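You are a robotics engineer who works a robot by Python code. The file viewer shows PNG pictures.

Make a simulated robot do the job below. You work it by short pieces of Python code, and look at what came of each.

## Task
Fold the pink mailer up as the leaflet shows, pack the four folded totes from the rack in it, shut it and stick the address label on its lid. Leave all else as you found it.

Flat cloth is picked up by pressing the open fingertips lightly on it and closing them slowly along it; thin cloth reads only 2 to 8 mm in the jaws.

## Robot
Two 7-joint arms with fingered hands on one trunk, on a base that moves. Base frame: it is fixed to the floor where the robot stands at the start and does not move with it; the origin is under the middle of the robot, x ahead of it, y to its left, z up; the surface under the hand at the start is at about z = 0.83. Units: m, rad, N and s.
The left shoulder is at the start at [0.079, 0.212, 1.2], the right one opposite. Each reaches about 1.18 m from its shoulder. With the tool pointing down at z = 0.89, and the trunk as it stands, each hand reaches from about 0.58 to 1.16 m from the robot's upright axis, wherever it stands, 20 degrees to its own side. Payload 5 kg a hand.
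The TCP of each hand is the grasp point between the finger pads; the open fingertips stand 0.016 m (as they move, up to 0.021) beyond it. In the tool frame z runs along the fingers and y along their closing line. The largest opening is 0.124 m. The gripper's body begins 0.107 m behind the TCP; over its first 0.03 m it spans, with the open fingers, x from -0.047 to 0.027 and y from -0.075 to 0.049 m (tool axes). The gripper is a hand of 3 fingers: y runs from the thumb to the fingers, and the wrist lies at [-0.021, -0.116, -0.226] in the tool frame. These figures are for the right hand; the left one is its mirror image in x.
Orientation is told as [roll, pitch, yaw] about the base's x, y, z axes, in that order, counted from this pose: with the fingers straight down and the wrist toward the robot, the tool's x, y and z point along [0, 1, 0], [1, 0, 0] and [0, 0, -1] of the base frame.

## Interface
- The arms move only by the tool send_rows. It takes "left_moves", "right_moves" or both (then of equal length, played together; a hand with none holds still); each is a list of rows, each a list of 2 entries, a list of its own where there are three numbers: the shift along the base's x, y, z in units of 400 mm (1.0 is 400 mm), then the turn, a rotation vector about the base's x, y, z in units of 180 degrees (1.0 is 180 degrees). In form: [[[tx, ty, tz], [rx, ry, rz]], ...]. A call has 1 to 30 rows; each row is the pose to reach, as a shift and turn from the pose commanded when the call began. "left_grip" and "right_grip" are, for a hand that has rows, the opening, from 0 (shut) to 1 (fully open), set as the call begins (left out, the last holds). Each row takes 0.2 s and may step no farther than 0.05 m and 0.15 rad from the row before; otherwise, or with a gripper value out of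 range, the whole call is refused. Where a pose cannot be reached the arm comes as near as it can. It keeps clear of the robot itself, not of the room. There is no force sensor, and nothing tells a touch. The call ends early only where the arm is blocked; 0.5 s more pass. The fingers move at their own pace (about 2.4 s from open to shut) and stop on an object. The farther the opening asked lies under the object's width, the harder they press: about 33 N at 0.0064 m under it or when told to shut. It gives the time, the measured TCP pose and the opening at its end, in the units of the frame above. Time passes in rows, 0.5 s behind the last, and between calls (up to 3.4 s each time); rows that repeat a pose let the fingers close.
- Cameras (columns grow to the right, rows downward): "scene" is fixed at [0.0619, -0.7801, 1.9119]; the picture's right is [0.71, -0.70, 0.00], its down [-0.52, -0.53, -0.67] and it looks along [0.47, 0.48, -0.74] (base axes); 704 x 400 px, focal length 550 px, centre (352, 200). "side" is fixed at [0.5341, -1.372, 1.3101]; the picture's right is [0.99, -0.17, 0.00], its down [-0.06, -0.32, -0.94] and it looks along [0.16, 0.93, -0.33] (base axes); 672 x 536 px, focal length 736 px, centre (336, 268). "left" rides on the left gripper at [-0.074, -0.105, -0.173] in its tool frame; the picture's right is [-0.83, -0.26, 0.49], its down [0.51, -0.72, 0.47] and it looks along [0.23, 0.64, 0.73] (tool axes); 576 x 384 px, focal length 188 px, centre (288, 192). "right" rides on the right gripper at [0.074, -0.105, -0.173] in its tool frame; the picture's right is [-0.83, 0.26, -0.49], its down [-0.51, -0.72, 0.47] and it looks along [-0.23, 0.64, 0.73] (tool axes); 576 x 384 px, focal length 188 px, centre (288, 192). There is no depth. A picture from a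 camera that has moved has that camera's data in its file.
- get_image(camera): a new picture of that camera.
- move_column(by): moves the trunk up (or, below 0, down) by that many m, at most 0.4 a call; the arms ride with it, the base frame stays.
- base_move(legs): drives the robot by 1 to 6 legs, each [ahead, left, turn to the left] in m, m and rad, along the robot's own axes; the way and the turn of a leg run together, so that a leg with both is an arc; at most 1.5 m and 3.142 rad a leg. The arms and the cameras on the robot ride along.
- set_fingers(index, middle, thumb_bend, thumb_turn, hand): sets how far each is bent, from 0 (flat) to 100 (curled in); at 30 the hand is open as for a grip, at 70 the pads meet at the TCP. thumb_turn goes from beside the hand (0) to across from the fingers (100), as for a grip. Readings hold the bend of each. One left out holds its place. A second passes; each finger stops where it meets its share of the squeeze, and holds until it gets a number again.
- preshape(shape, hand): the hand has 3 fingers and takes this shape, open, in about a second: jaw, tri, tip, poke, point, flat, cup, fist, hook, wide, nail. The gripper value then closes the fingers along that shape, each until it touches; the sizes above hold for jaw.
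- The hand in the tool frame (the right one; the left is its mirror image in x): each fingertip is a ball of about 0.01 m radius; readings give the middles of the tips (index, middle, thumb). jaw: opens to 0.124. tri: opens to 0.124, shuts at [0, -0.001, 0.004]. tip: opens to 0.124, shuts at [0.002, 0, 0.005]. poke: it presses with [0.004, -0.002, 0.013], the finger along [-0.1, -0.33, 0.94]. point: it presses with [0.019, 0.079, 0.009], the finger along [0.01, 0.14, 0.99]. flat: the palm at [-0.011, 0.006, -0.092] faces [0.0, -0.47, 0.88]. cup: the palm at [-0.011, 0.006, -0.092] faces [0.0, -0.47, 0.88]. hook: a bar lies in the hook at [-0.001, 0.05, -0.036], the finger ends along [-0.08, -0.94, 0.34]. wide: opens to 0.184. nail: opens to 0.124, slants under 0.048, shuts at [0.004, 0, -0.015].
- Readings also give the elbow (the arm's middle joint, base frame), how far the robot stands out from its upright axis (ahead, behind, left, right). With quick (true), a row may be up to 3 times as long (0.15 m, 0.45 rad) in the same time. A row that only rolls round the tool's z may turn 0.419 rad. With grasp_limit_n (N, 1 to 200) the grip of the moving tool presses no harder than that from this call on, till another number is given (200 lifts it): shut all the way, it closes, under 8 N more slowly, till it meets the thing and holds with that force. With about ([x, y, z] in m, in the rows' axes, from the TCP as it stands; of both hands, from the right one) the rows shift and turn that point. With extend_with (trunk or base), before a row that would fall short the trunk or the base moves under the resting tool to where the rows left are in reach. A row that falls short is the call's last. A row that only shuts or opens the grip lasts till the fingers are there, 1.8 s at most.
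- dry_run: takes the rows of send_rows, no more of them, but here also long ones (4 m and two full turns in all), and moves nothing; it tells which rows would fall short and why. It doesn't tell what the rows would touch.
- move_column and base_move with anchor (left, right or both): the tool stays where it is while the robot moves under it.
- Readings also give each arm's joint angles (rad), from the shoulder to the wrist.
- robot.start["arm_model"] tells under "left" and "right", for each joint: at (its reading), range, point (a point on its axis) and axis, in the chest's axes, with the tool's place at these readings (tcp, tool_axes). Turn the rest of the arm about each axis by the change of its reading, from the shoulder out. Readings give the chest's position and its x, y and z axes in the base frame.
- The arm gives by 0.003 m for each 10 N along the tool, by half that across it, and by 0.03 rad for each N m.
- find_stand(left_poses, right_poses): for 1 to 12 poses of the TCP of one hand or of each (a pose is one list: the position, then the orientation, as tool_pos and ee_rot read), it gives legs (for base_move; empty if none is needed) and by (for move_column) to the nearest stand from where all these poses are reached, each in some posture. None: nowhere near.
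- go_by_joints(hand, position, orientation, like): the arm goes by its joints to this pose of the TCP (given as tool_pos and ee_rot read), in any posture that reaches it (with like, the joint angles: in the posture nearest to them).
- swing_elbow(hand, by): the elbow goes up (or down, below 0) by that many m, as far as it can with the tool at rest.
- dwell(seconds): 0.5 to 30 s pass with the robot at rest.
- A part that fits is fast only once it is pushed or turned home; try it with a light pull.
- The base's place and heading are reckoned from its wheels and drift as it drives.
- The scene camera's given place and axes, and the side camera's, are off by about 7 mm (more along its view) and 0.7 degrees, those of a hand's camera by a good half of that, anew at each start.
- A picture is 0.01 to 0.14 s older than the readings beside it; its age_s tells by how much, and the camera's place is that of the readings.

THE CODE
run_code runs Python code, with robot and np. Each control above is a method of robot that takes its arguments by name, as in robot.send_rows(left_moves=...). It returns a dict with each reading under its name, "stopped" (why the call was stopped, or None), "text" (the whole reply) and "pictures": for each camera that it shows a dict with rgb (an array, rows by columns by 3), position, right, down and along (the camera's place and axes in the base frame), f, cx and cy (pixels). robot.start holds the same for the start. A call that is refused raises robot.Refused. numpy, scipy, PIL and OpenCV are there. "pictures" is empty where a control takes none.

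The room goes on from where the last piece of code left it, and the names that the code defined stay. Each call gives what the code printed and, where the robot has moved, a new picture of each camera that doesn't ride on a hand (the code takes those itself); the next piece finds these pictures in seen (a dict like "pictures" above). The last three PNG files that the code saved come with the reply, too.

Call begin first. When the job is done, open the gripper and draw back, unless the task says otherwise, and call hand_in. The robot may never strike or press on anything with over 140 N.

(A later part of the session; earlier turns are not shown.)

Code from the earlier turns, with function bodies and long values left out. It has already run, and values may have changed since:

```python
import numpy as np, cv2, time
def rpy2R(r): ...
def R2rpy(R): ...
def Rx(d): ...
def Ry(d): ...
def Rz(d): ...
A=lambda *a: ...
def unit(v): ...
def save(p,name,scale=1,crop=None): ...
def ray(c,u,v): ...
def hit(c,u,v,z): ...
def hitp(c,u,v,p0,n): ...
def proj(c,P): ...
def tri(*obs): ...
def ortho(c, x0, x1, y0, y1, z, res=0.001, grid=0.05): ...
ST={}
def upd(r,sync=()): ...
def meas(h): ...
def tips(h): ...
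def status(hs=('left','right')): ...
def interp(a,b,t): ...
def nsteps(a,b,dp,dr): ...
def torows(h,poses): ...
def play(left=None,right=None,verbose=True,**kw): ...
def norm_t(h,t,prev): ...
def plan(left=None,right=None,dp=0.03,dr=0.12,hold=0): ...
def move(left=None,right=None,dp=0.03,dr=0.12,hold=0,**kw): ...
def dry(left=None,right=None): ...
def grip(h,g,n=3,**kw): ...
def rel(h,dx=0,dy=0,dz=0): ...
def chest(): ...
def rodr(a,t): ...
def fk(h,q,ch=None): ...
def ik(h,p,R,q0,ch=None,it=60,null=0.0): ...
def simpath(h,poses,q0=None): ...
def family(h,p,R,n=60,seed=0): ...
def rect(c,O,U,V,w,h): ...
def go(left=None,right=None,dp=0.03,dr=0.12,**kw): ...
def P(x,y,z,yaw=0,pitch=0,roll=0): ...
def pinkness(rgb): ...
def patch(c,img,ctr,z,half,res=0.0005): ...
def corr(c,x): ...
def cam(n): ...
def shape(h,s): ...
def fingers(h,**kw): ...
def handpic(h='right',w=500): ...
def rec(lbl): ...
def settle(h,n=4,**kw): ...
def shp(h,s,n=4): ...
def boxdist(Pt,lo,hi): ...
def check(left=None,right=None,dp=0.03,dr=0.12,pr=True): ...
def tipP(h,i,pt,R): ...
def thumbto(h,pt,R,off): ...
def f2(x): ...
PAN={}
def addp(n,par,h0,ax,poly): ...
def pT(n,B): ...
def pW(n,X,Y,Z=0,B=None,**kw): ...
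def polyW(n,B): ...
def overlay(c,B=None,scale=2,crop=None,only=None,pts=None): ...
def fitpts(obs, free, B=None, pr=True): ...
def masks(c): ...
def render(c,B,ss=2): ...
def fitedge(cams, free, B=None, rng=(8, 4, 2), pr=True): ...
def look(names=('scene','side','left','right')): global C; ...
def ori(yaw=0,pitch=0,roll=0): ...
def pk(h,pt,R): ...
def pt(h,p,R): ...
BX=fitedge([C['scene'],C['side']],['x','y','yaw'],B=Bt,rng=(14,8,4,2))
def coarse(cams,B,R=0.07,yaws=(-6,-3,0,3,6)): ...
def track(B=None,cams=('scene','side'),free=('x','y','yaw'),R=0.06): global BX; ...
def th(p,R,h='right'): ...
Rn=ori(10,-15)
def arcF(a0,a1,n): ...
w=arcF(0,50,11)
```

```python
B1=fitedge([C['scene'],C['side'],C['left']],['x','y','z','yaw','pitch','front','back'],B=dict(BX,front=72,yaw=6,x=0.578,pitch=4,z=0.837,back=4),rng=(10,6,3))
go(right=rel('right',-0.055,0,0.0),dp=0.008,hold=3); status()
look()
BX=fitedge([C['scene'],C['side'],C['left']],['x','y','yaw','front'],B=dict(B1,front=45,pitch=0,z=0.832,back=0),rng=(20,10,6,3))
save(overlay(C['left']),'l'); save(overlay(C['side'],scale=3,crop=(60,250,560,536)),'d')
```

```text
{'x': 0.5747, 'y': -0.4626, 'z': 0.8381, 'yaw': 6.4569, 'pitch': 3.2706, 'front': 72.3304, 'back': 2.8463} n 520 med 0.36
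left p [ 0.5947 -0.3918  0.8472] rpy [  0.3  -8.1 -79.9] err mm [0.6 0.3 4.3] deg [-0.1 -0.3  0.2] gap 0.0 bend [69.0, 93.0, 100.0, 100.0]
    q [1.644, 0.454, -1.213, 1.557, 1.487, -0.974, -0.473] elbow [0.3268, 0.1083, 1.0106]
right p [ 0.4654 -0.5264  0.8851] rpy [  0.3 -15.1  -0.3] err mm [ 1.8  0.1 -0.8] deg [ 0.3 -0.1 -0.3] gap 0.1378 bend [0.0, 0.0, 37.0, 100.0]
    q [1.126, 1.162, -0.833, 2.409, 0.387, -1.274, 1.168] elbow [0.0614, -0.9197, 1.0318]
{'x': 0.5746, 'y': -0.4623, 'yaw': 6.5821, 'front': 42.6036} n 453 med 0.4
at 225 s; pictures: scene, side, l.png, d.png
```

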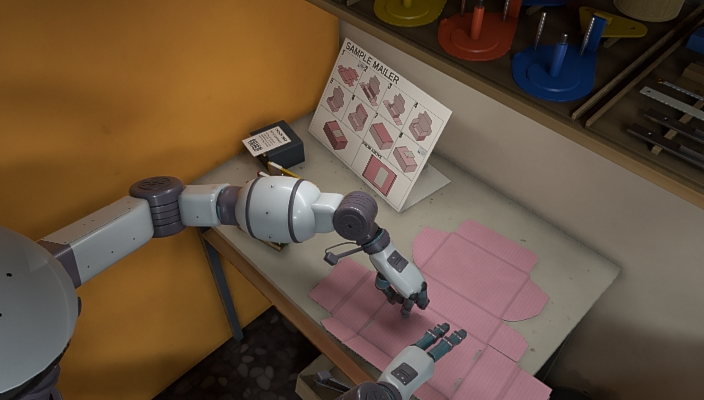

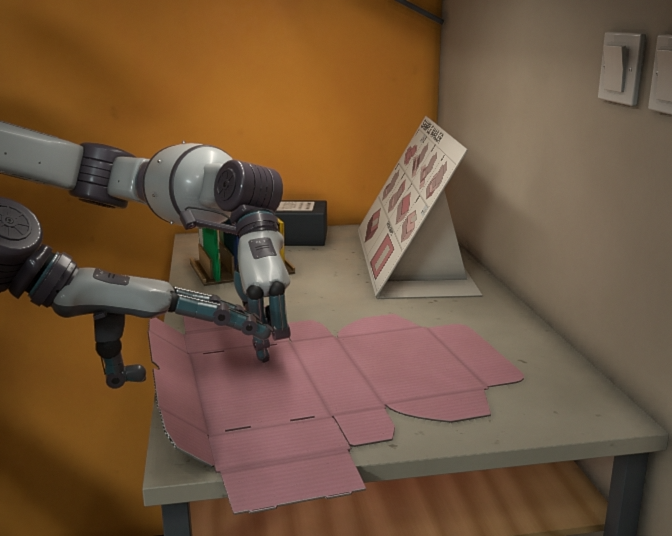

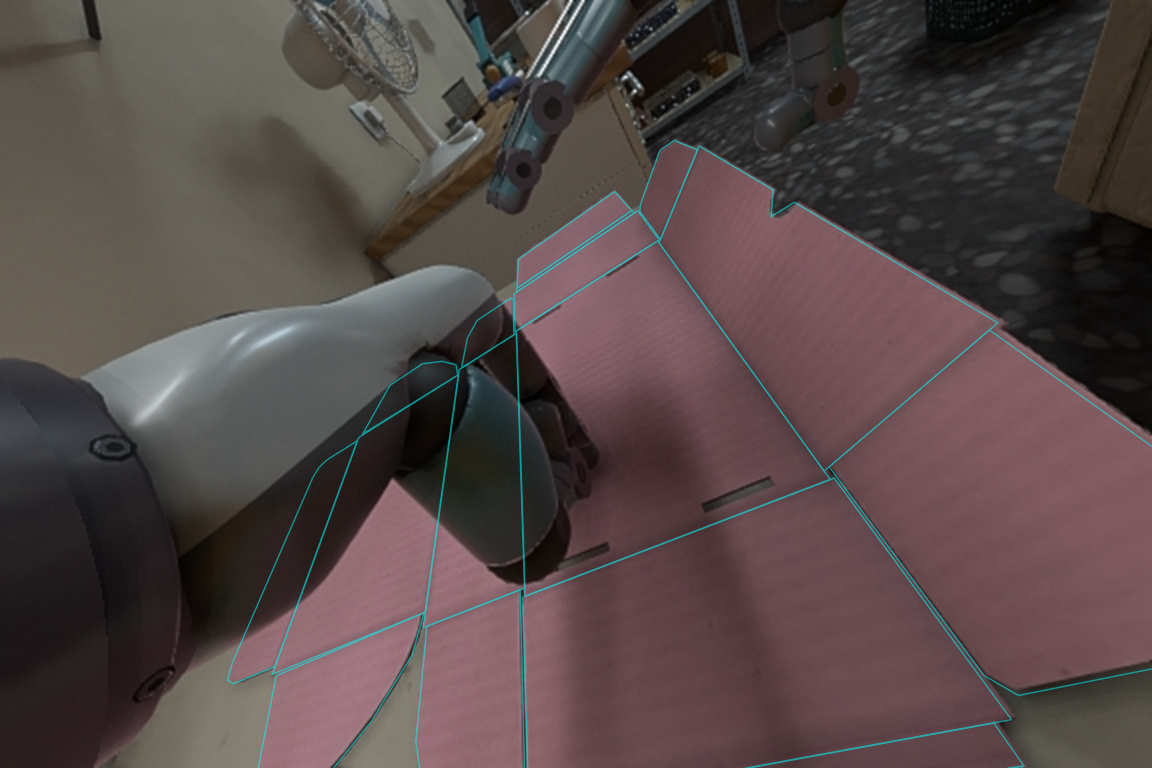

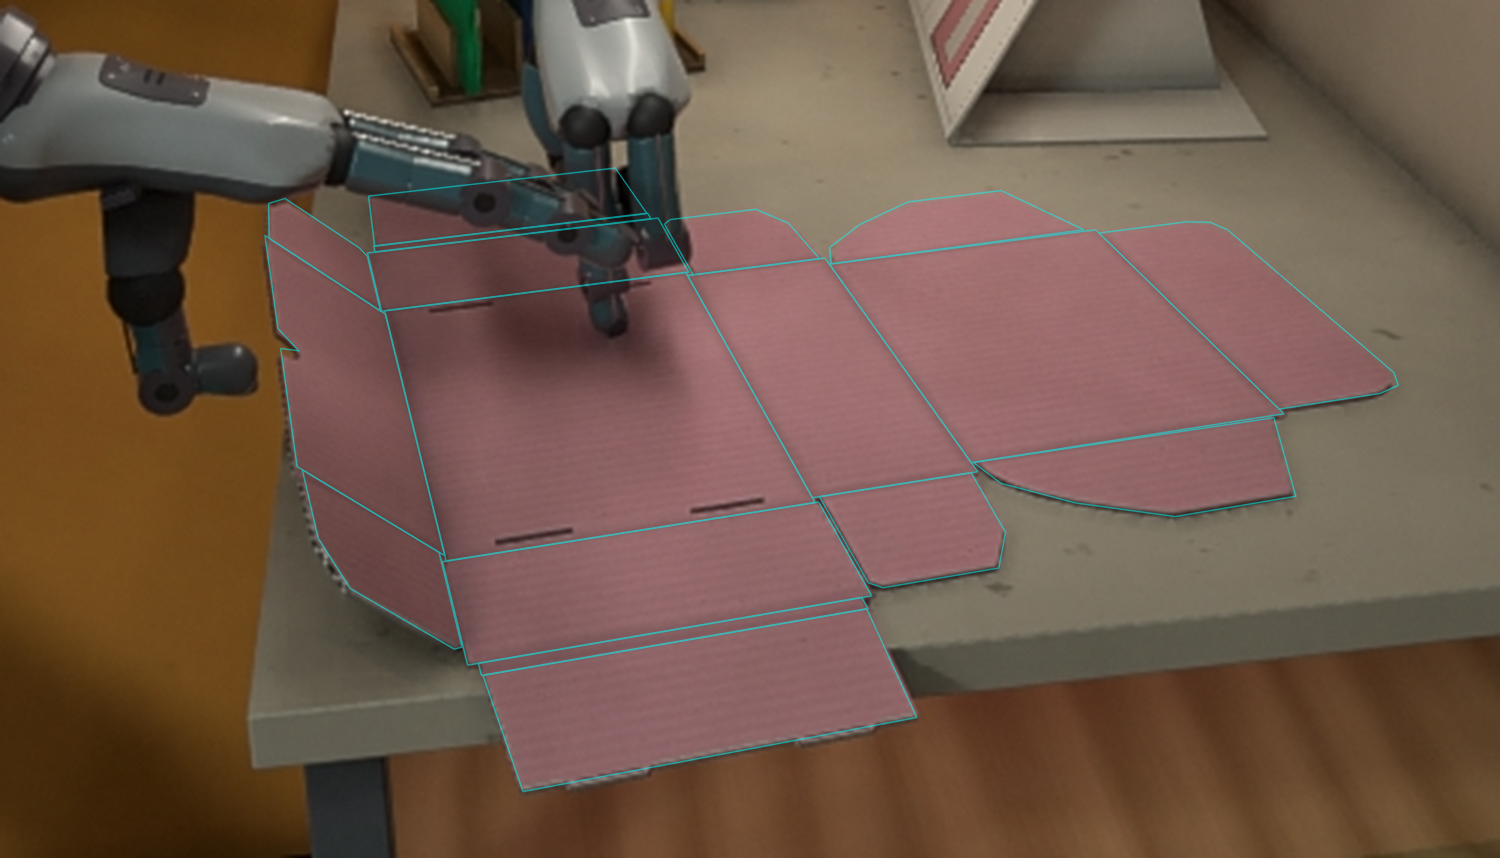

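```python
go(left=rel('left',0,0,0.025)); shp('left','poke')
RL=ori(-80,-8); pl=pW('base',12,48)
go(left=pk('left',pl+A(0,0,0.025),RL)); move(left=pk('left',pl+A(0,0,0.005),RL),dp=0.005,hold=1)
Rn=ori(-12,-8)
go(right=[th(pW('front',-137,-38,-35,front=45),Rn)])
w=[th(pW('front',-137,-38,-13,front=a),Rn) for a in np.linspace(45,128,15)]
go(right=w,dp=0.009,hold=1); status()
look(); B1=fitedge([C['scene'],C['side'],C['left']],['x','y','yaw','front'],B=dict(BX,front=115),rng=(16,10,6,3))
save(overlay(C['left'],B1),'l'); save(overlay(C['side'],B1,scale=3,crop=(60,250,560,536)),'d')
```

```text
left p [ 0.5872 -0.4136  0.8479] rpy [  0.3  -8.4 -79.9] err mm [ 2.5 -1.9  7. ] deg [-0.4 -0.4  0.2] gap 0.0 bend [71.0, 93.0, 100.0, 100.0]
    q [1.637, 0.424, -1.211, 1.564, 1.449, -0.972, -0.435] elbow [0.3331, 0.0967, 1.005]
right p [ 0.5638 -0.5175  0.8758] rpy [  0.1  -8.3 -11.9] err mm [ 0.2 -1.3 -0.9] deg [ 0.  -0.3  0.1] gap 0.1416 bend [0.0, 0.0, 36.0, 100.0]
    q [1.281, 0.894, -0.84, 2.131, 0.45, -1.515, 1.119] elbow [0.1584, -0.8492, 0.9769]
{'x': 0.5767, 'y': -0.4637, 'yaw': 7.6404, 'front': 122.5803} n 483 med 0.45
at 233 s; pictures: scene, side, l.png, d.png
```

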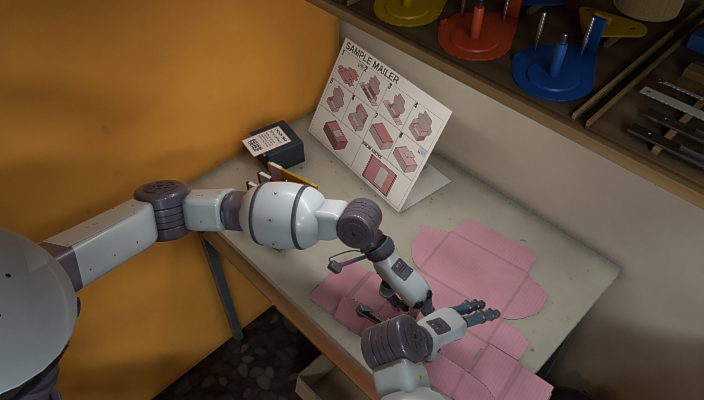

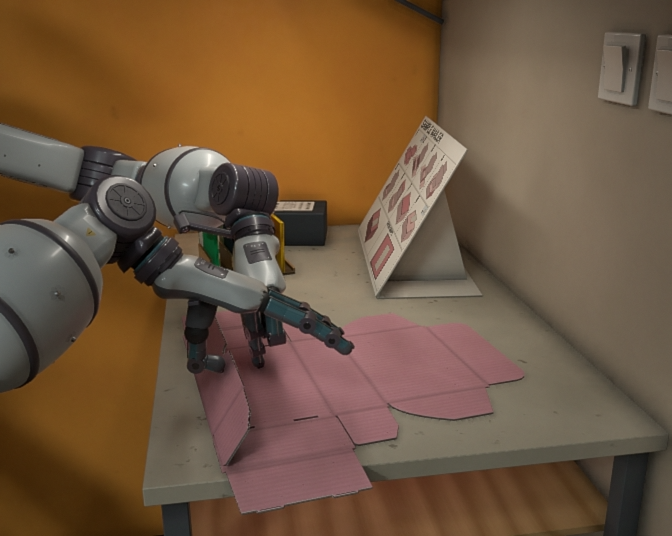

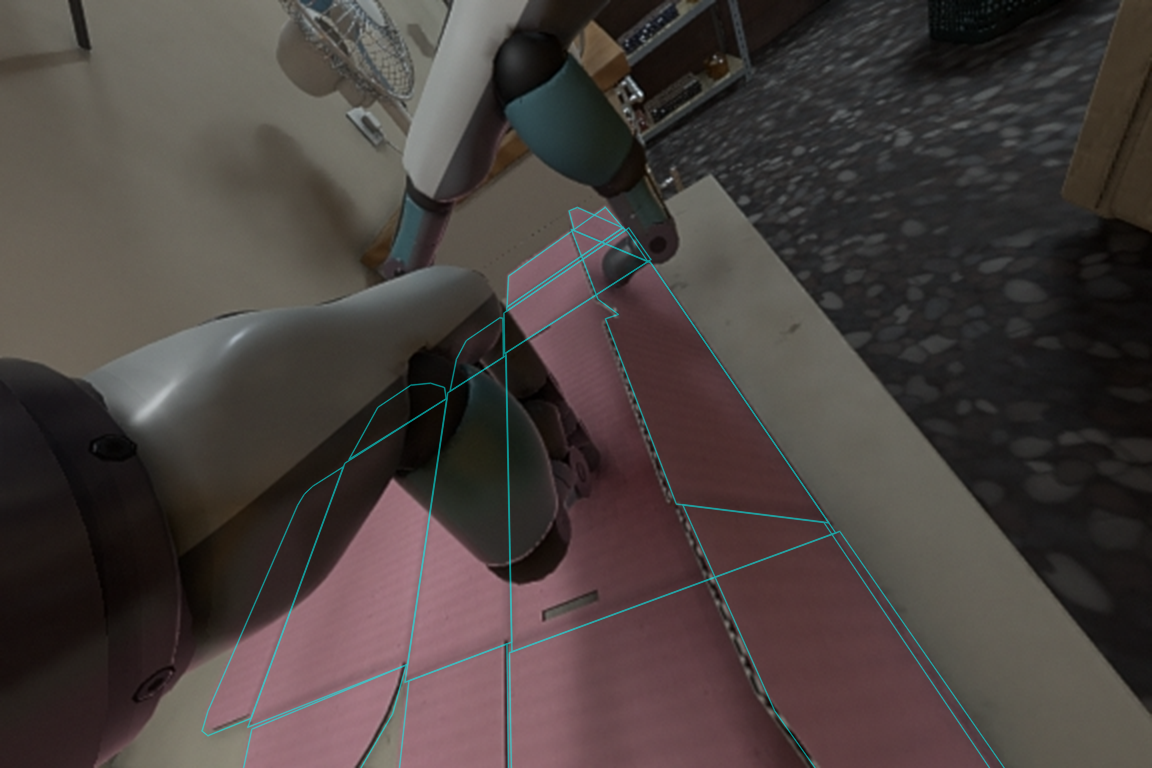

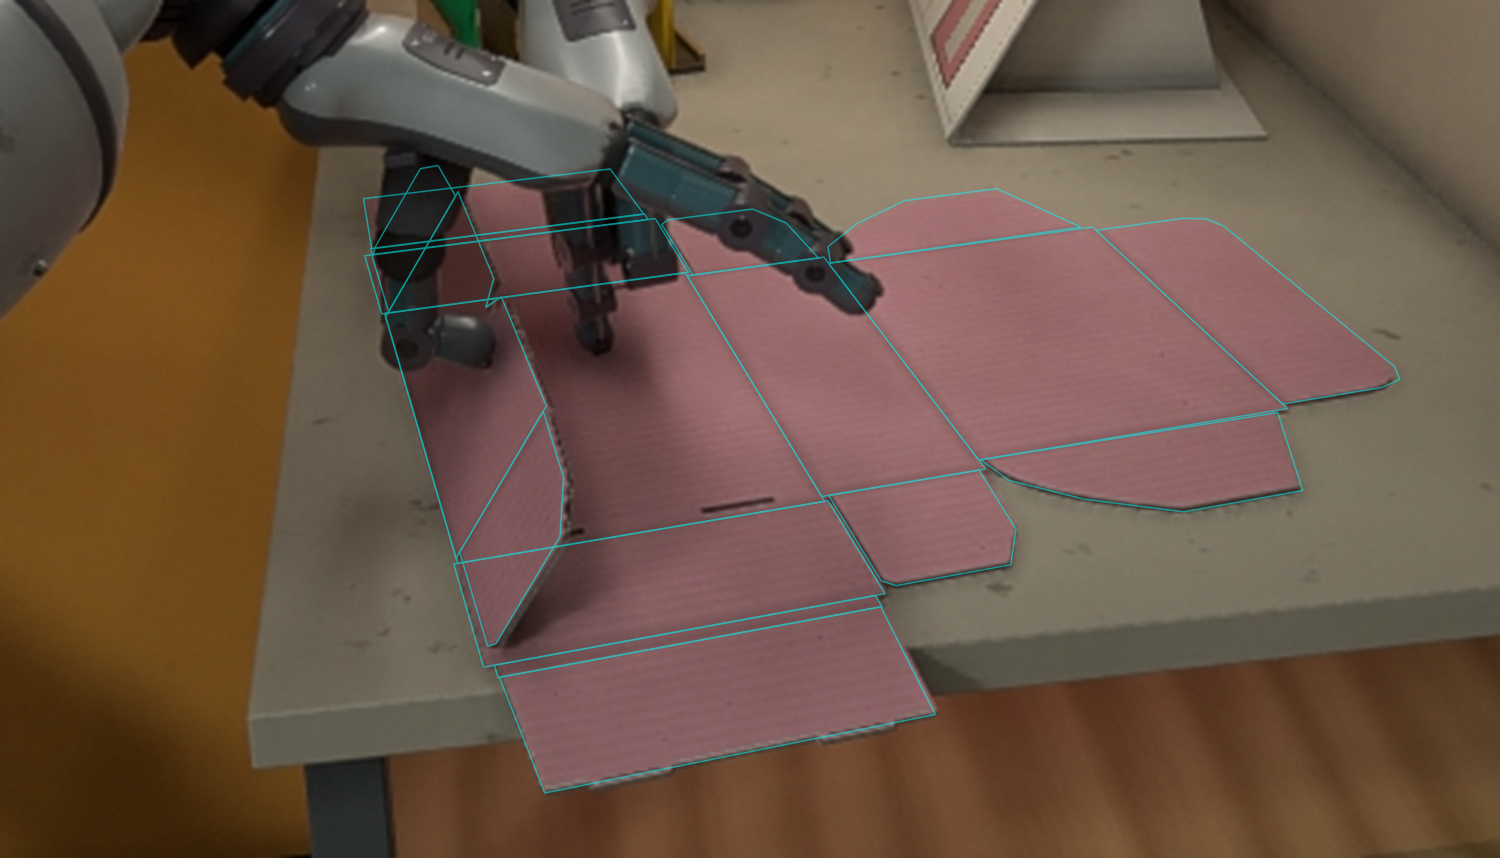

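```python
BX=B1
go(right=[th(pW('front',-137,-38,-13,front=a),Rn) for a in np.linspace(125,65,7)],dp=0.015,hold=3)
look(); BX=fitedge([C['scene'],C['side'],C['left']],['x','y','yaw','front'],B=dict(BX,front=88),rng=(16,10,6,3))
save(overlay(C['left']),'l'); save(overlay(C['side'],scale=3,crop=(60,250,560,536)),'d')
```

```text
{'x': 0.5774, 'y': -0.4636, 'yaw': 7.6928, 'front': 82.3475} n 466 med 0.37
at 235 s; pictures: scene, side, l.png, d.png
```

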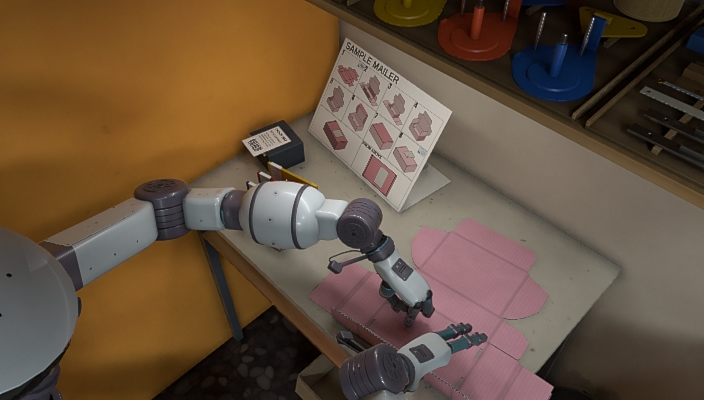

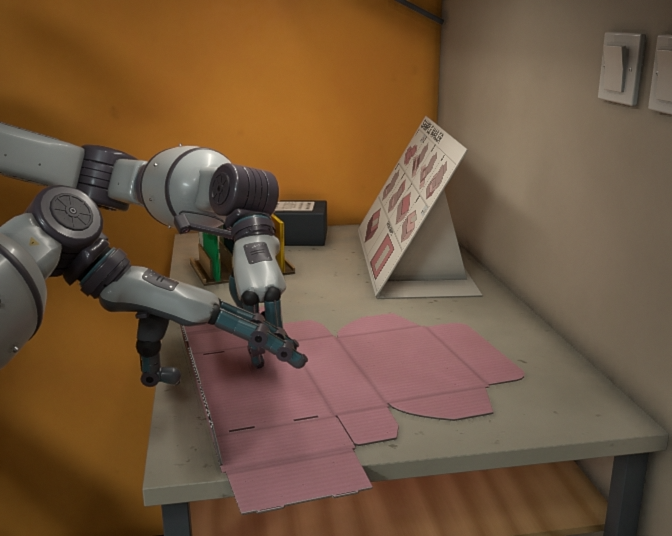

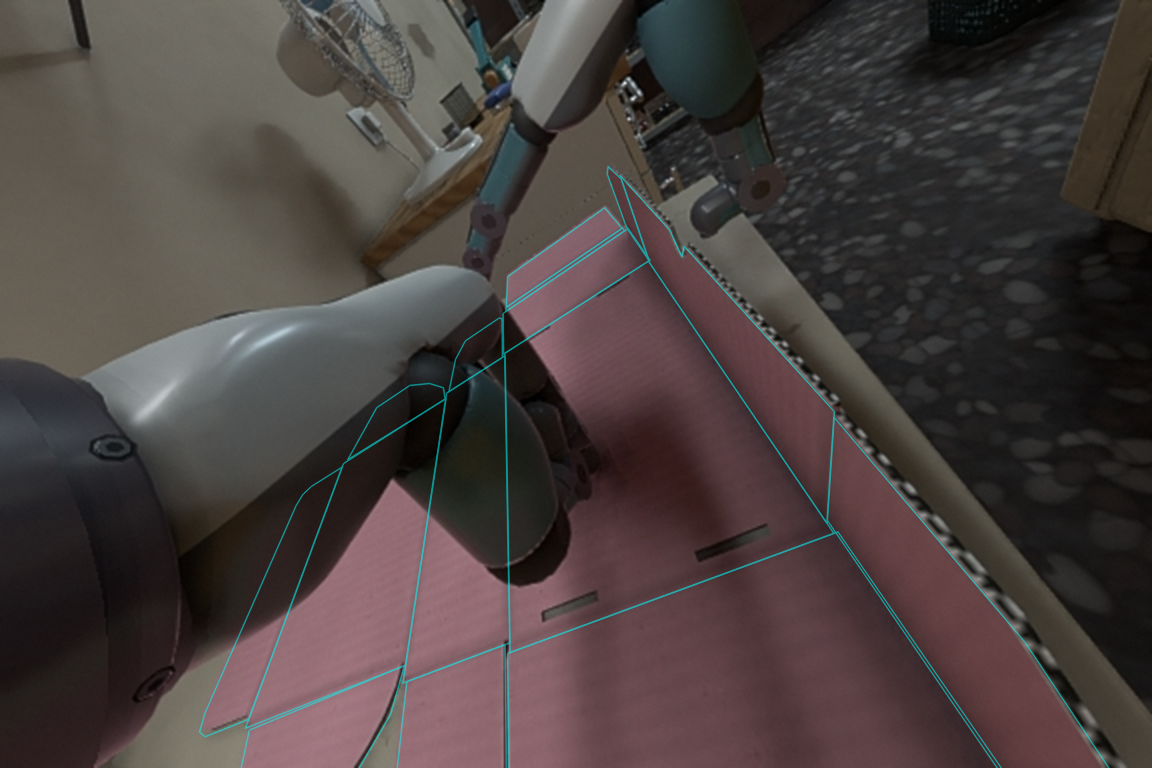

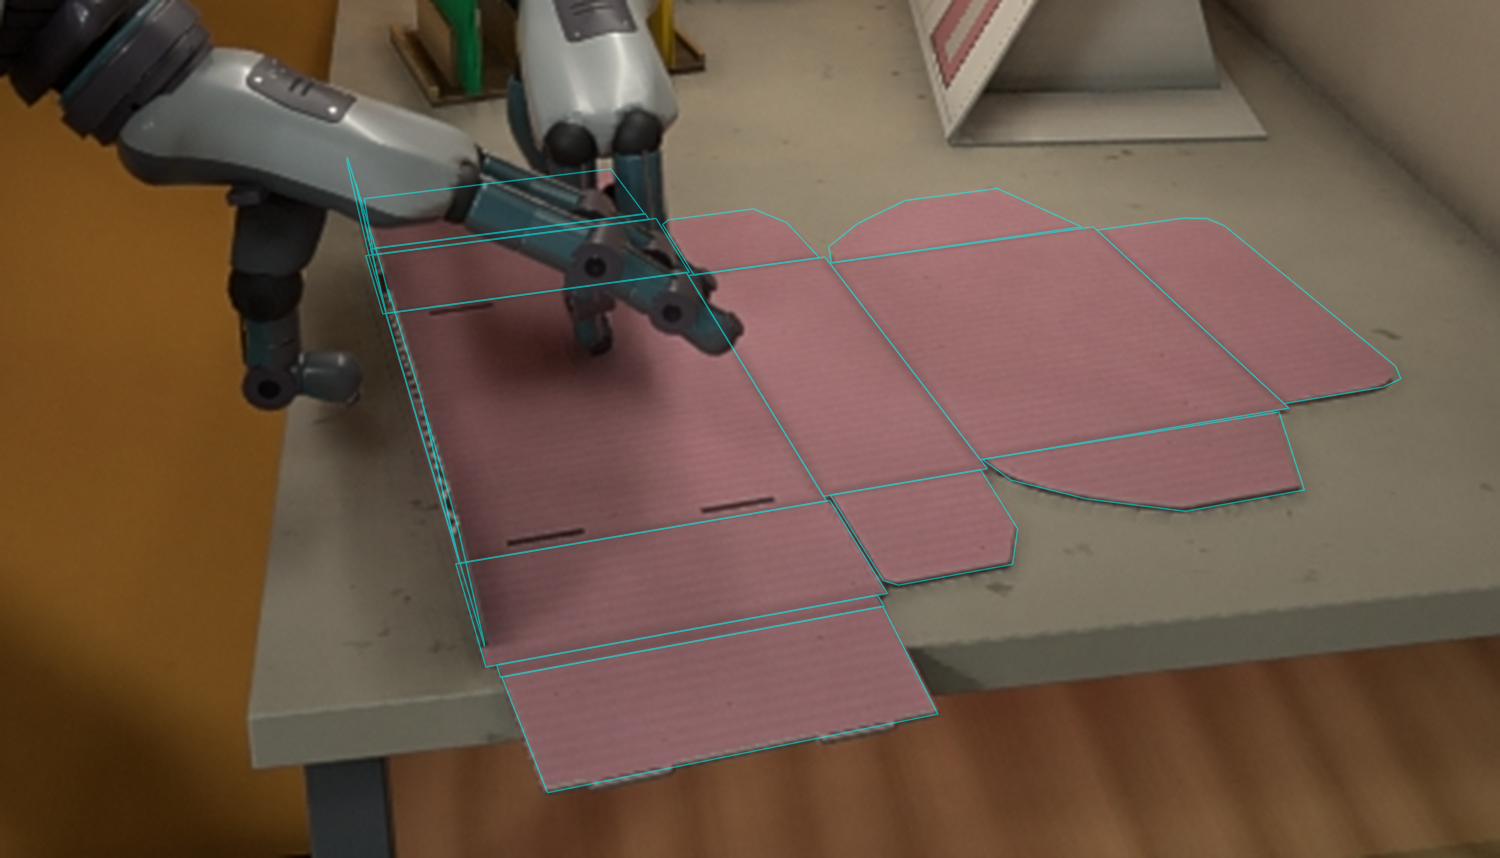

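```python
Rn=ori(-12,0)
go(right=[th(pW('front',-135,-42,-13,front=a),Rn) for a in np.linspace(70,138,12)],dp=0.009,hold=2); status()
look(); B1=fitedge([C['scene'],C['side'],C['left']],['x','y','yaw','front'],B=dict(BX,front=132),rng=(10,6,3))
go(right=[th(pW('front',-135,-42,-13,front=a),Rn) for a in np.linspace(135,72,7)],dp=0.015,hold=3)
look(); BX=fitedge([C['scene'],C['side'],C['left']],['x','y','yaw','front'],B=dict(BX,front=90),rng=(10,6,3))
save(overlay(C['left']),'l')
```

```text
left p [ 0.587  -0.4132  0.8474] rpy [  0.3  -8.4 -79.9] err mm [ 2.3 -1.5  6.5] deg [-0.4 -0.4  0.2] gap 0.0 bend [71.0, 93.0, 100.0, 100.0]
    q [1.644, 0.428, -1.223, 1.564, 1.457, -0.963, -0.433] elbow [0.3279, 0.1001, 1.0072]
right p [ 0.5737 -0.5211  0.867 ] rpy [  0.   -0.4 -11.9] err mm [ 0.1 -0.1  2. ] deg [-0.1 -0.4  0.1] gap 0.1411 bend [0.0, 0.0, 36.0, 100.0]
    q [1.321, 0.864, -0.829, 2.032, 0.593, -1.546, 1.052] elbow [0.1723, -0.8387, 0.9797]
{'x': 0.5779, 'y': -0.4632, 'yaw': 8.3134, 'front': 132.2663} n 494 med 0.39
{'x': 0.578, 'y': -0.4633, 'yaw': 8.3934, 'front': 91.3281} n 483 med 0.39
at 242 s; pictures: scene, side, l.png
```

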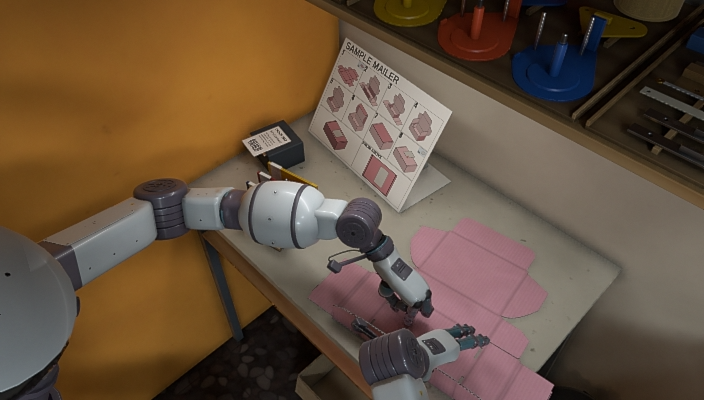

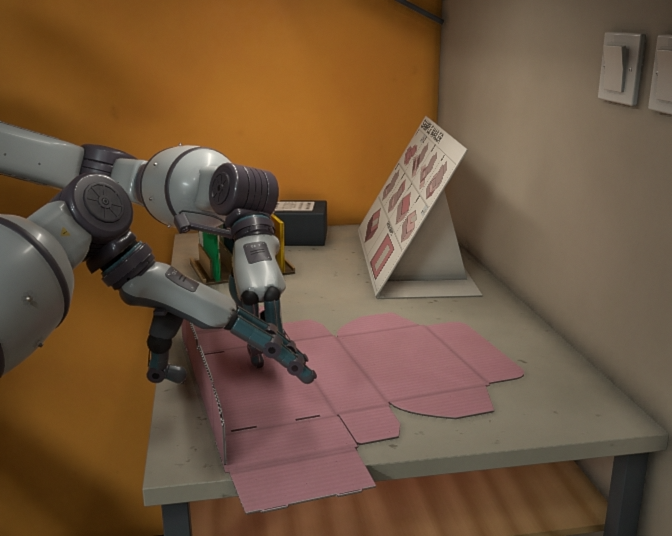

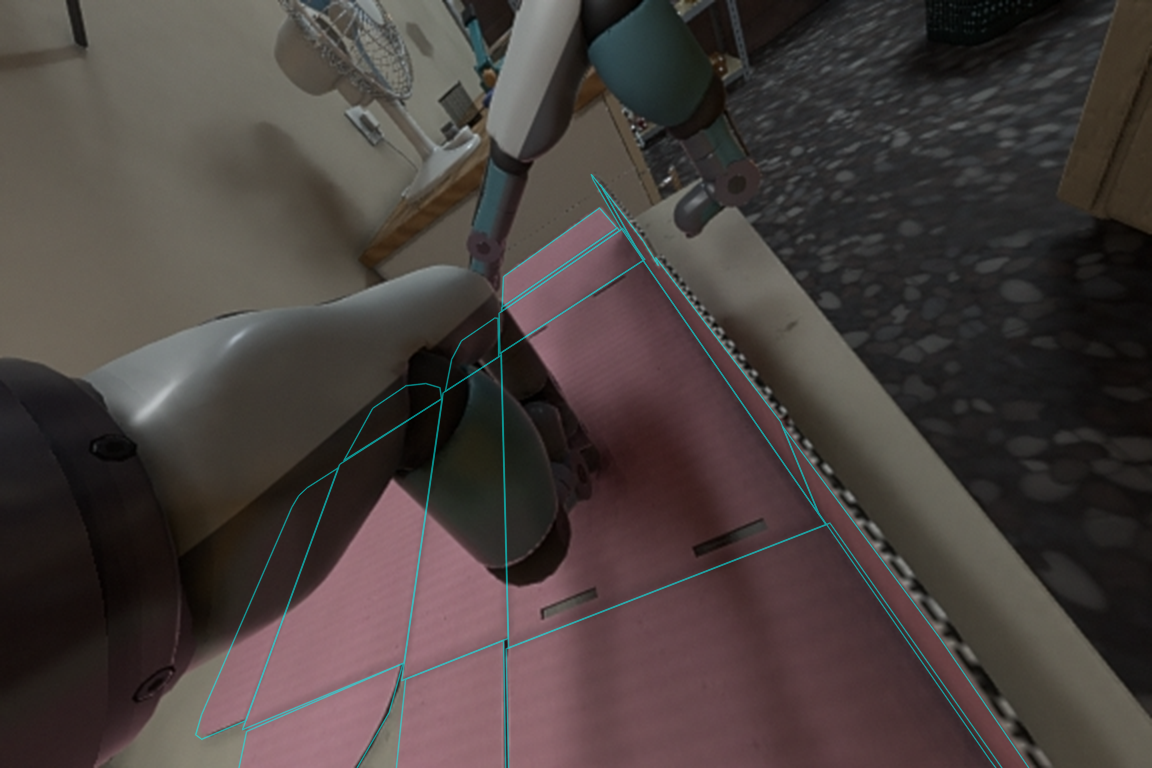

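```python
lib6=r'''
_FB=[0,30,54,71,93,100]
_PIP=np.array([(0.093,-0.066),(0.083,-0.056),(0.068,-0.046),(0.046,-0.040),(0.046,-0.040),(0.036,-0.041)])
_DIP=np.array([(0.116,-0.040),(0.081,-0.018),(0.054,-0.010),(0.024,-0.008),(0.008,-0.039),(0.0,-0.048)])
_TIP=np.array([(0.128,-0.025),(0.0715,0.004),(0.035,0.005),(0.006,0.005),(-0.004,-0.057),(-0.008,-0.069)])
def _ip(T,b): return [np.interp(b,_FB,T[:,0]),np.interp(b,_FB,T[:,1])]
def caps(a,b,r0,r1,n): 
    t=np.linspace(0,1,n)[:,None]; return np.c_[A(a)*(1-t)+A(b)*t,r0*(1-t)+r1*t]
def hmodel(h,bi=None,bm=None,thumb=None,tipsr=None):
    # spheres (x,y,z,r) in the tool frame; labels
    S=[];Lb=[]
    def add(l,s): S.append(s); Lb.extend([l]*len(s))
    if bi is None:
        bi,bm=ST[h+'_bend'][:2]; tipsr=np.array(ST[h+'_fingertips'])*A(1 if h=='right' else -1,1,1)
    for k,(b,x) in enumerate(((bi,0.009),(bm,-0.015))):
        tp=A(x,*_ip(_TIP,b)) if tipsr is None else tipsr[k]; nm='im'[k]
        mcp=A(x,0.046,-0.103); pip=A((x+tp[0])/2,*_ip(_PIP,b)); dip=A(tp[0],*_ip(_DIP,b))
        add(nm+'1',caps(mcp,pip,0.012,0.013,5)); add(nm+'2',caps(pip,dip,0.012,0.012,4)); add(nm+'3',caps(dip,tp,0.0105,0.010,3)[1:2]); add(nm+'tip',np.array([[*tp,0.010]]))
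    if tipsr is not None and thumb is None:
        tt=tipsr[2]
        if abs(tt[0])>0.02: thumb='free'
        elif tt[2]<-0.035: thumb='curl'
        elif tt[2]<-0.01 and tt[1]>-0.05: thumb='nail'
        else: thumb=float(np.clip((-tt[1]-0.01)/0.062,0,1.6))
    cmc=A(0,-0.04,-0.118)
    if thumb=='nail': mcp,ip,tt=A(0.002,-0.056,-0.063),A(0.003,-0.056,-0.019),A(0.003,-0.033,-0.016)
    elif thumb=='curl': mcp,ip,tt=A(0.002,-0.054,-0.061),A(0.005,-0.022,-0.035),A(0.009,-0.004,-0.05)
    elif thumb=='free' or not np.isscalar(thumb):
        if not isinstance(thumb,str): tt=A(thumb)
        d=tt-cmc; Ld=np.linalg.norm(d); side=unit(np.cross(np.cross(d,A(0.3,-0.6,0.75)),d)); bl=0.5*np.sqrt(max(0.128**2-Ld**2,0))*0.75
        mcp=cmc+d*0.42+side*bl; ip=cmc+d*0.82+side*bl*0.7
    else:
        g=thumb; mcp=A(0,-0.037-0.016*g,-0.058-0.003*g); ip=A(0,-0.016-0.048*g,-0.022); tt=A(0,-0.010-0.062*g,0.003)
    add('t1',caps(cmc,mcp,0.023,0.016,5)); add('t2',caps(mcp,ip,0.013,0.013,4)); add('t3',caps(ip,tt,0.011,0.011,3)[1:2]); add('ttip',np.array([[*tt,0.011]]))
    for x in(-0.019,0.010):
        add('palm',caps((x,0.034,-0.110),(x*0.8-0.004,-0.055,-0.158),0.018,0.026,7))
    add('wrist',caps((-0.014,-0.078,-0.183),(-0.021,-0.116,-0.226),0.043,0.055,3))
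    add('cam',caps((0.074,-0.107,-0.177),(0.01,-0.09,-0.195),0.019,0.008,4))
    S=np.vstack(S)
    if h=='left': S[:,0]*=-1
    return S,np.array(Lb)
def polydist(Pw,n,B):
    R,t=pT(n,B); L=(Pw-t)@R; L[:,2]+=0.001; pl=PAN[n][3][:,:2]; q=L[:,:2]
    a=pl; b=np.roll(pl,-1,0); d=b-a
    tt=np.clip(((q[:,None]-a)*d).sum(-1)/(d*d).sum(-1),0,1); de=np.linalg.norm(q[:,None]-a-tt[...,None]*d,axis=-1).min(1)
    cr=((a[:,1]>q[:,1:])!=(b[:,1]>q[:,1:]))&(q[:,:1]<a[:,0]+(q[:,1:]-a[:,1])*d[:,0]/np.where(d[:,1]==0,1e-9,d[:,1]))
    de[cr.sum(1)%2==1]=0; return np.hypot(de,L[:,2])-0.001
OBST={'table':((0.444,-0.675,0.80),(1.06,0.31,0.830)),'wall':((1.05,-2,0),(1.2,1,2)),'rack':((0.50,-0.07,0.8),(0.70,0.13,0.945)),'lwall':((-1,0.30,0),(1.2,1,2)),'disp':((0.63,0.15,0.8),(0.80,0.26,0.90)),'shelf':((0.62,-1,1.41),(1.06,0.31,1.6))}
def world(M,pose): return M[0][:,:3]@pose[1].T+pose[0]
def clear(M,pose,B=None,other=None,skip=()):
    B=B or BX; W=world(M,pose); r=M[0][:,3]; out={}
    ds={n:polydist(W,n,B)-r for n in PAN}
    for n,(lo,hi) in OBST.items(): ds[n]=boxdist(W,lo,hi)-r
    lf=boxdist(W,(0.81,-0.215,0.8),(1.03,0.25,1.10)); nl=unit((-0.26,0.02,0.142)); ds['leaflet']=np.maximum(lf,(W-A(0.81,-0.19,0.83))@nl)-r
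    if other is not None:
        W2=world(*other); D=np.linalg.norm(W[:,None]-W2[None],axis=-1)-r[:,None]-other[0][0][:,3][None]; ds['other']=D.min(1)
    keep=~np.isin(M[1],skip)
    for n,d in ds.items():
        d=np.where(keep,d,9); i=d.argmin(); out[n]=(d[i],M[1][i])
    return out
def report(M,poses,Bs=None,others=None,skip=(),thr=0.015,lbl=''):
    best={}
    for i,p in enumerate(poses):
        B=Bs[i] if isinstance(Bs,list) else Bs; o=others[i] if isinstance(others,list) else others
        for n,(d,l) in clear(M,p,B,o,skip).items():
            if n not in best or d<best[n][0]: best[n]=(d,l,i)
    print(lbl,'; '.join('%s %.0f(%s@%d)'%(n,d*1000,l,i) for n,(d,l,i) in sorted(best.items(),key=lambda t:t[1][0]) if d<thr) or 'all clear')
    return best
def drawhand(im,c,M,pose,scale,crop=(0,0)):
    W=world(M,pose); uv=(proj(c,W)-A(crop[:2]))*scale; z=(W-c['position'])@c['along']
    for (u,v),zz,r in zip(uv,z,M[0][:,3]):
        if zz>0.03: cv2.circle(im,(int(u),int(v)),int(r*c['f']/zz*scale),(255,255,0),1,cv2.LINE_AA)
    return im
def at(off,p,R): return (A(p)-R@A(off),R)
'''
open('lib6.py','w').write(lib6); exec(lib6)
im=overlay(C['side'],scale=3,crop=(40,170,400,450),only=[])
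for h in('left','right'): drawhand(im,C['side'],hmodel(h),meas(h),3,(40,170))
save(im,'d')
report(hmodel('left'),[meas('left')],others=(hmodel('right'),meas('right')),thr=0.04)
```

```text
base 0(itip@0); table 2(itip@0)
at 242 s; pictures: d.png
```

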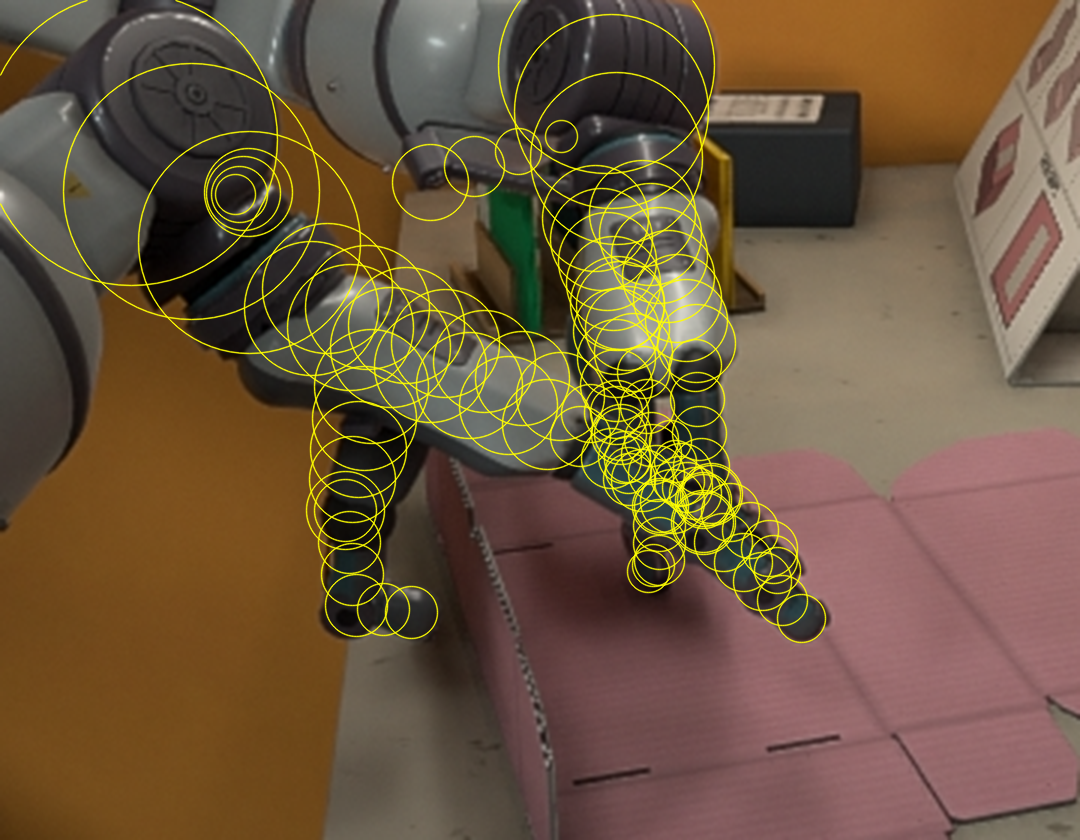

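```python
lib6=lib6.replace("    add('wrist',","    add('palm',np.array([[-0.014,-0.072,-0.150,0.024],[-0.016,0.025,-0.104,0.018],[-0.016,-0.01,-0.116,0.018]]))\n    add('wrist',"); open('lib6.py','w').write(lib6); exec(lib6)
la=C['left']
go(left=rel('left',0,0,0.11),right=rel('right',0,0,0.10))
go(right=P(0.50,-0.58,1.02,0,0)); shp('right','jaw')
lb=cam('left'); rb=cam('right')
go(right=P(0.55,-0.72,1.05,-45,-10)); rc=cam('right')
save(lb,'l',2); save(rc,'r',2)
```

```text
at 249 s; pictures: scene, side, l.png, r.png
```

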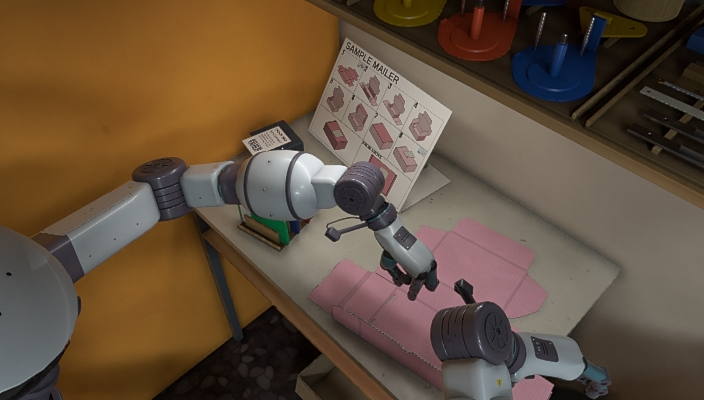

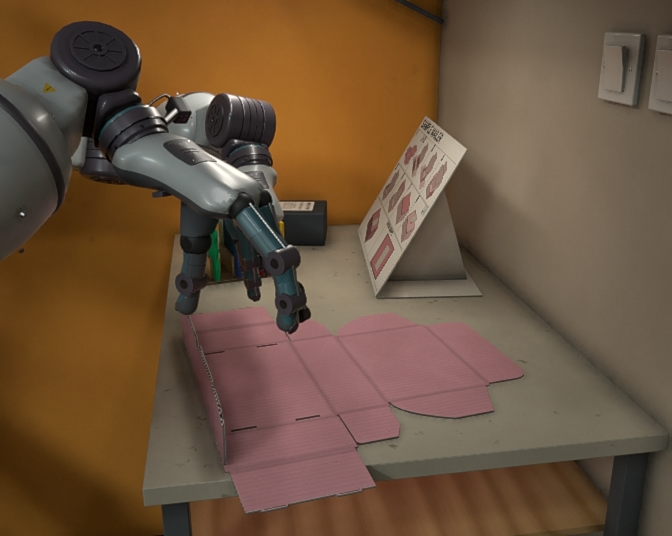

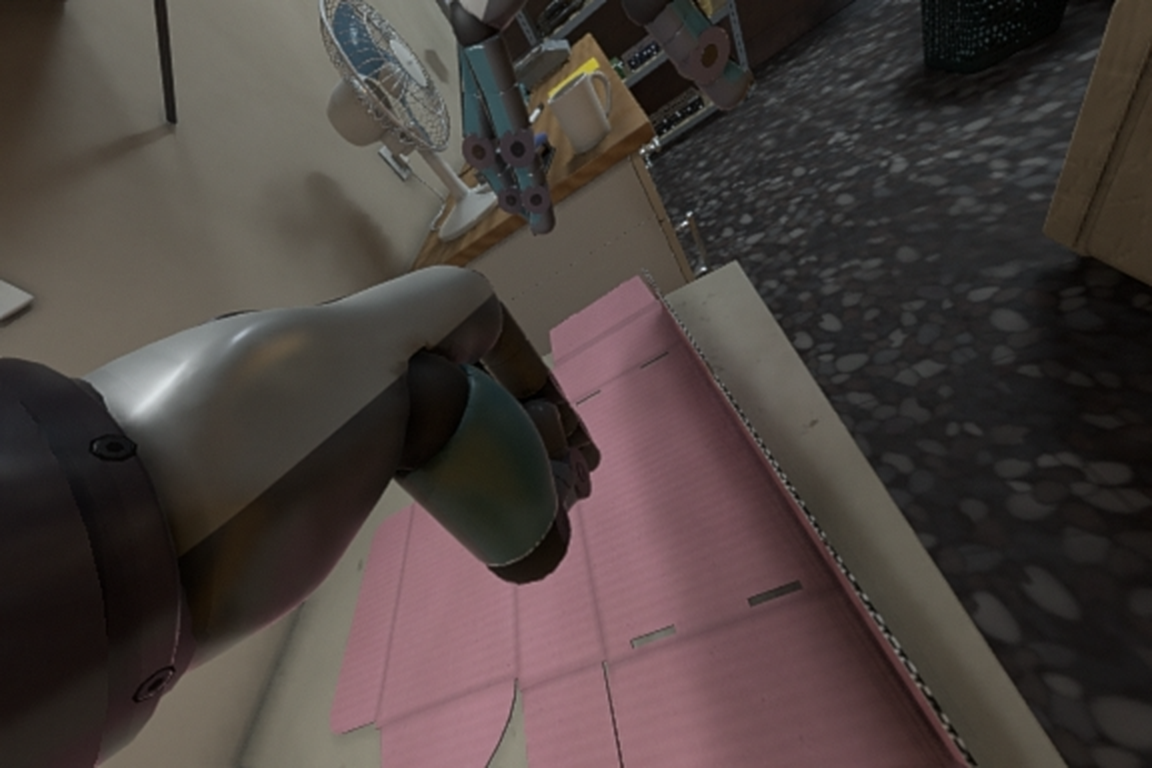

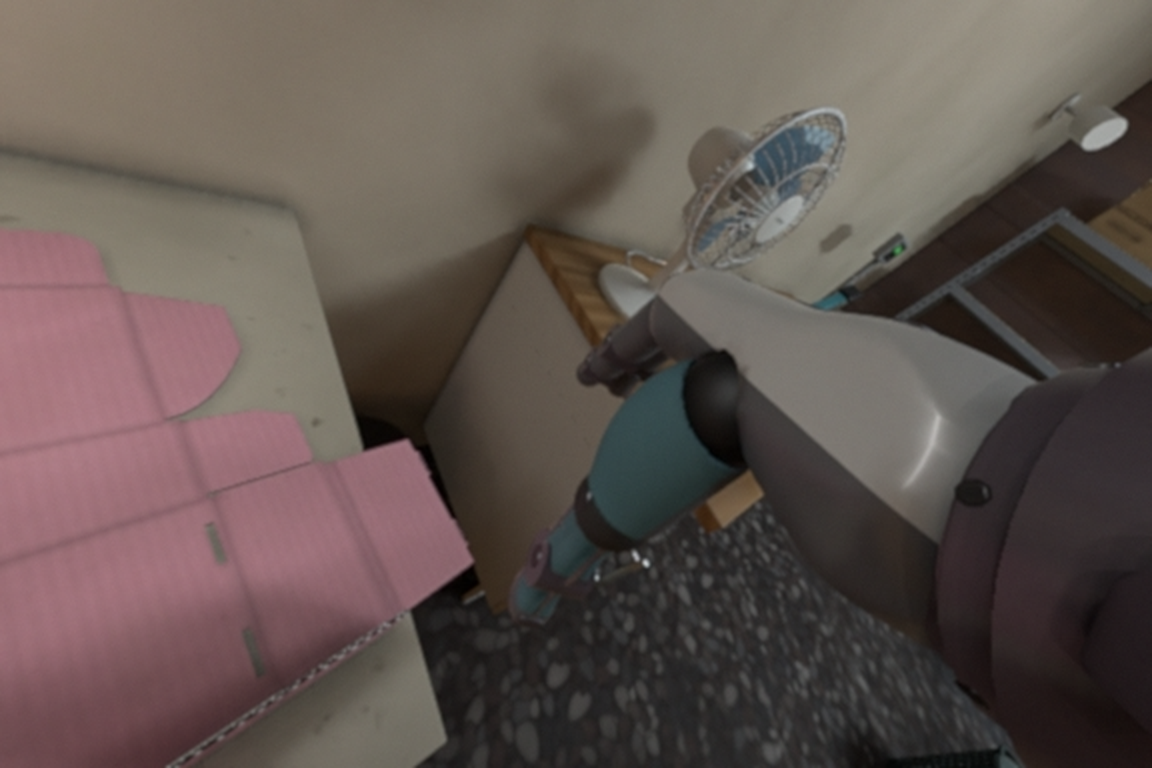

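```python
print(tri((lb,327,66),(rc,355,255))); print(tri((la,182,126),(rc,265,113)))
Rg=ori(BX['yaw'],0); pg=pW('front',-127,-45,-1)
go(right=[P(0.52,-0.58,1.02,0,0)]); grip('right',0.45,n=4)
w=[(pg+A(0,0,0.07),Rg),(pg,Rg)]
report(hmodel('right'),w,others=(hmodel('left'),meas('left')),thr=0.05); check(right=w)
```

```text
(array([ 0.4561, -1.0764,  0.8649]), [array([-3. ,  2.1]), array([2.4, 3.7])])
(array([ 1.0202, -1.0148,  0.9056]), [array([-1.1,  0.1]), array([0.4, 1.1])])
 other 22(i1@0); front 25(t2@1); base 35(itip@1); table 37(itip@1)
right maxerr 0.0000 qend [ 1.25  1.01 -0.76  2.18  0.79 -1.37  0.78] margin [1.55 1.41 1.81 0.31 1.9  0.45 2.2 ] 
   elbow min [ 0.12 -0.9   1.  ] max [ 0.14 -0.88  1.05] wrist end [ 0.4  -0.56  1.11] rack 0.439 table 0.191 shelf 0.198
at 254 s; pictures: scene, side
```

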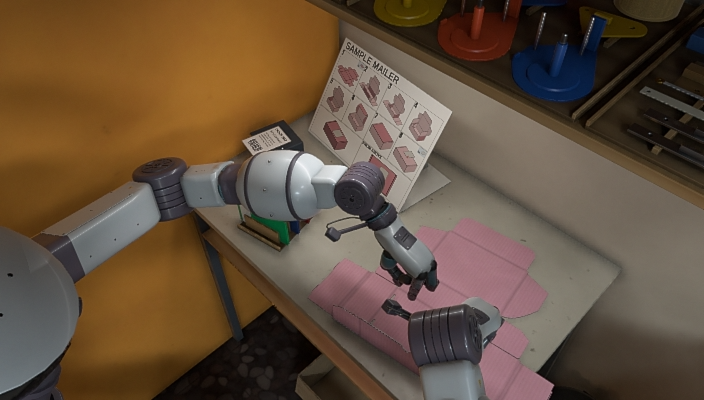

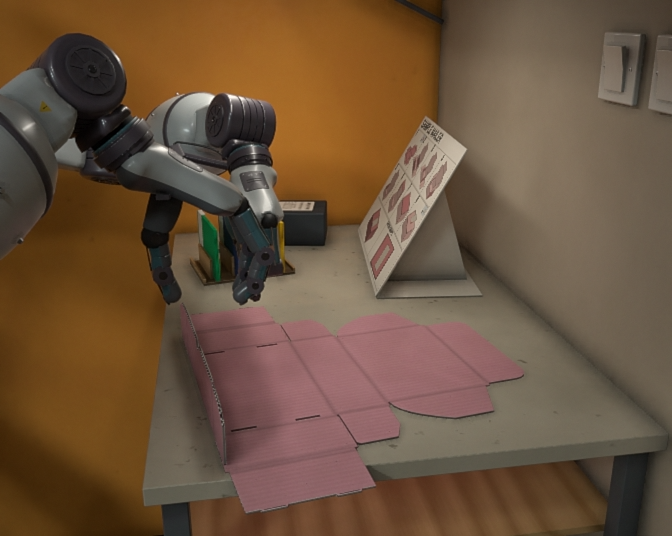

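```python
OBST['counter']=((0.42,-2,0),(1.06,-1.01,0.92)); OBST['items']=((0.42,-2,0),(1.06,-1.06,1.4))
_chk=check
def check(left=None,right=None,dp=0.03,dr=0.12,pr=True):
    ok=_chk(left,right,dp,dr,pr)
    if right is not None:
        Q,E,W,err=simpath('right',plan(None,right,dp,dr)['right']); t=np.linspace(0,1,9)[:,None,None]; F=E*(1-t)+W*t
        rad=np.interp(t[:,0,0],[0,0.25,0.5,0.75,1],[0.075,0.07,0.085,0.075,0.06])[:,None]
        d=min((boxdist(F,*OBST[k])-rad).min() for k in('counter','items'))
        if pr: print('   counter %.3f'%d)
        if d<0.02: ok=False
    return ok
shp('right','flat'); upd(robot.dwell(seconds=1)); print(ST['right_fingertips'],ST['right_bend'])
MF=hmodel('right'); FT=A(ST['right_fingertips'][1])
Tt=np.array([[1,0,0],unit((0,0.72,0.69)),unit((0,-0.69,0.72))]).T
def padR(n,B,tilt=10,sw=0): return pT(n,B)[0]@Rz(sw)@Rx(tilt)@Tt.T
poses=[];Bs=[]
for a in (12,30,50,70,90,110,135):
    B=dict(BX,back=a); poses.append(at(FT,pW('back',136,-80,-12,B),padR('back',B,8))); Bs.append(B)
    report(MF,poses[-1:],Bs[-1:],skip=('mtip',),thr=0.03,lbl=a)
for q,e in family('right',*poses[0],n=40)[::4]: print(q.round(2),e.round(2))
```

```text
[[0.0163, 0.1183, -0.0299], [-0.0148, 0.1308, -0.024], [0.0514, 0.0688, -0.058]] [0.0, 0.0, 32.0, 0.0]
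12 table -19(palm@0); dustR -11(t3@0); lid -3(itip@0); back 2(m3@0); earBR 5(m2@0)
30 dustR -11(t3@0); table -10(palm@0); lid -3(itip@0); back 2(m3@0); earBR 5(m2@0)
50 dustR -11(t3@0); lid -3(itip@0); back 2(m3@0); earBR 5(m2@0); table 10(palm@0)
70 dustR -11(t3@0); lid -3(itip@0); back 2(m3@0); earBR 5(m2@0); table 27(palm@0)
90 dustR -11(t3@0); lid -3(itip@0); back 2(m3@0); earBR 5(m2@0)
110 dustR -11(t3@0); lid -3(itip@0); back 2(m3@0); earBR 5(m2@0)
135 dustR -11(t3@0); lid -3(itip@0); back 2(m3@0); earBR 5(m2@0); innerR 21(t1@0)
at 257 s; pictures: scene, side
```

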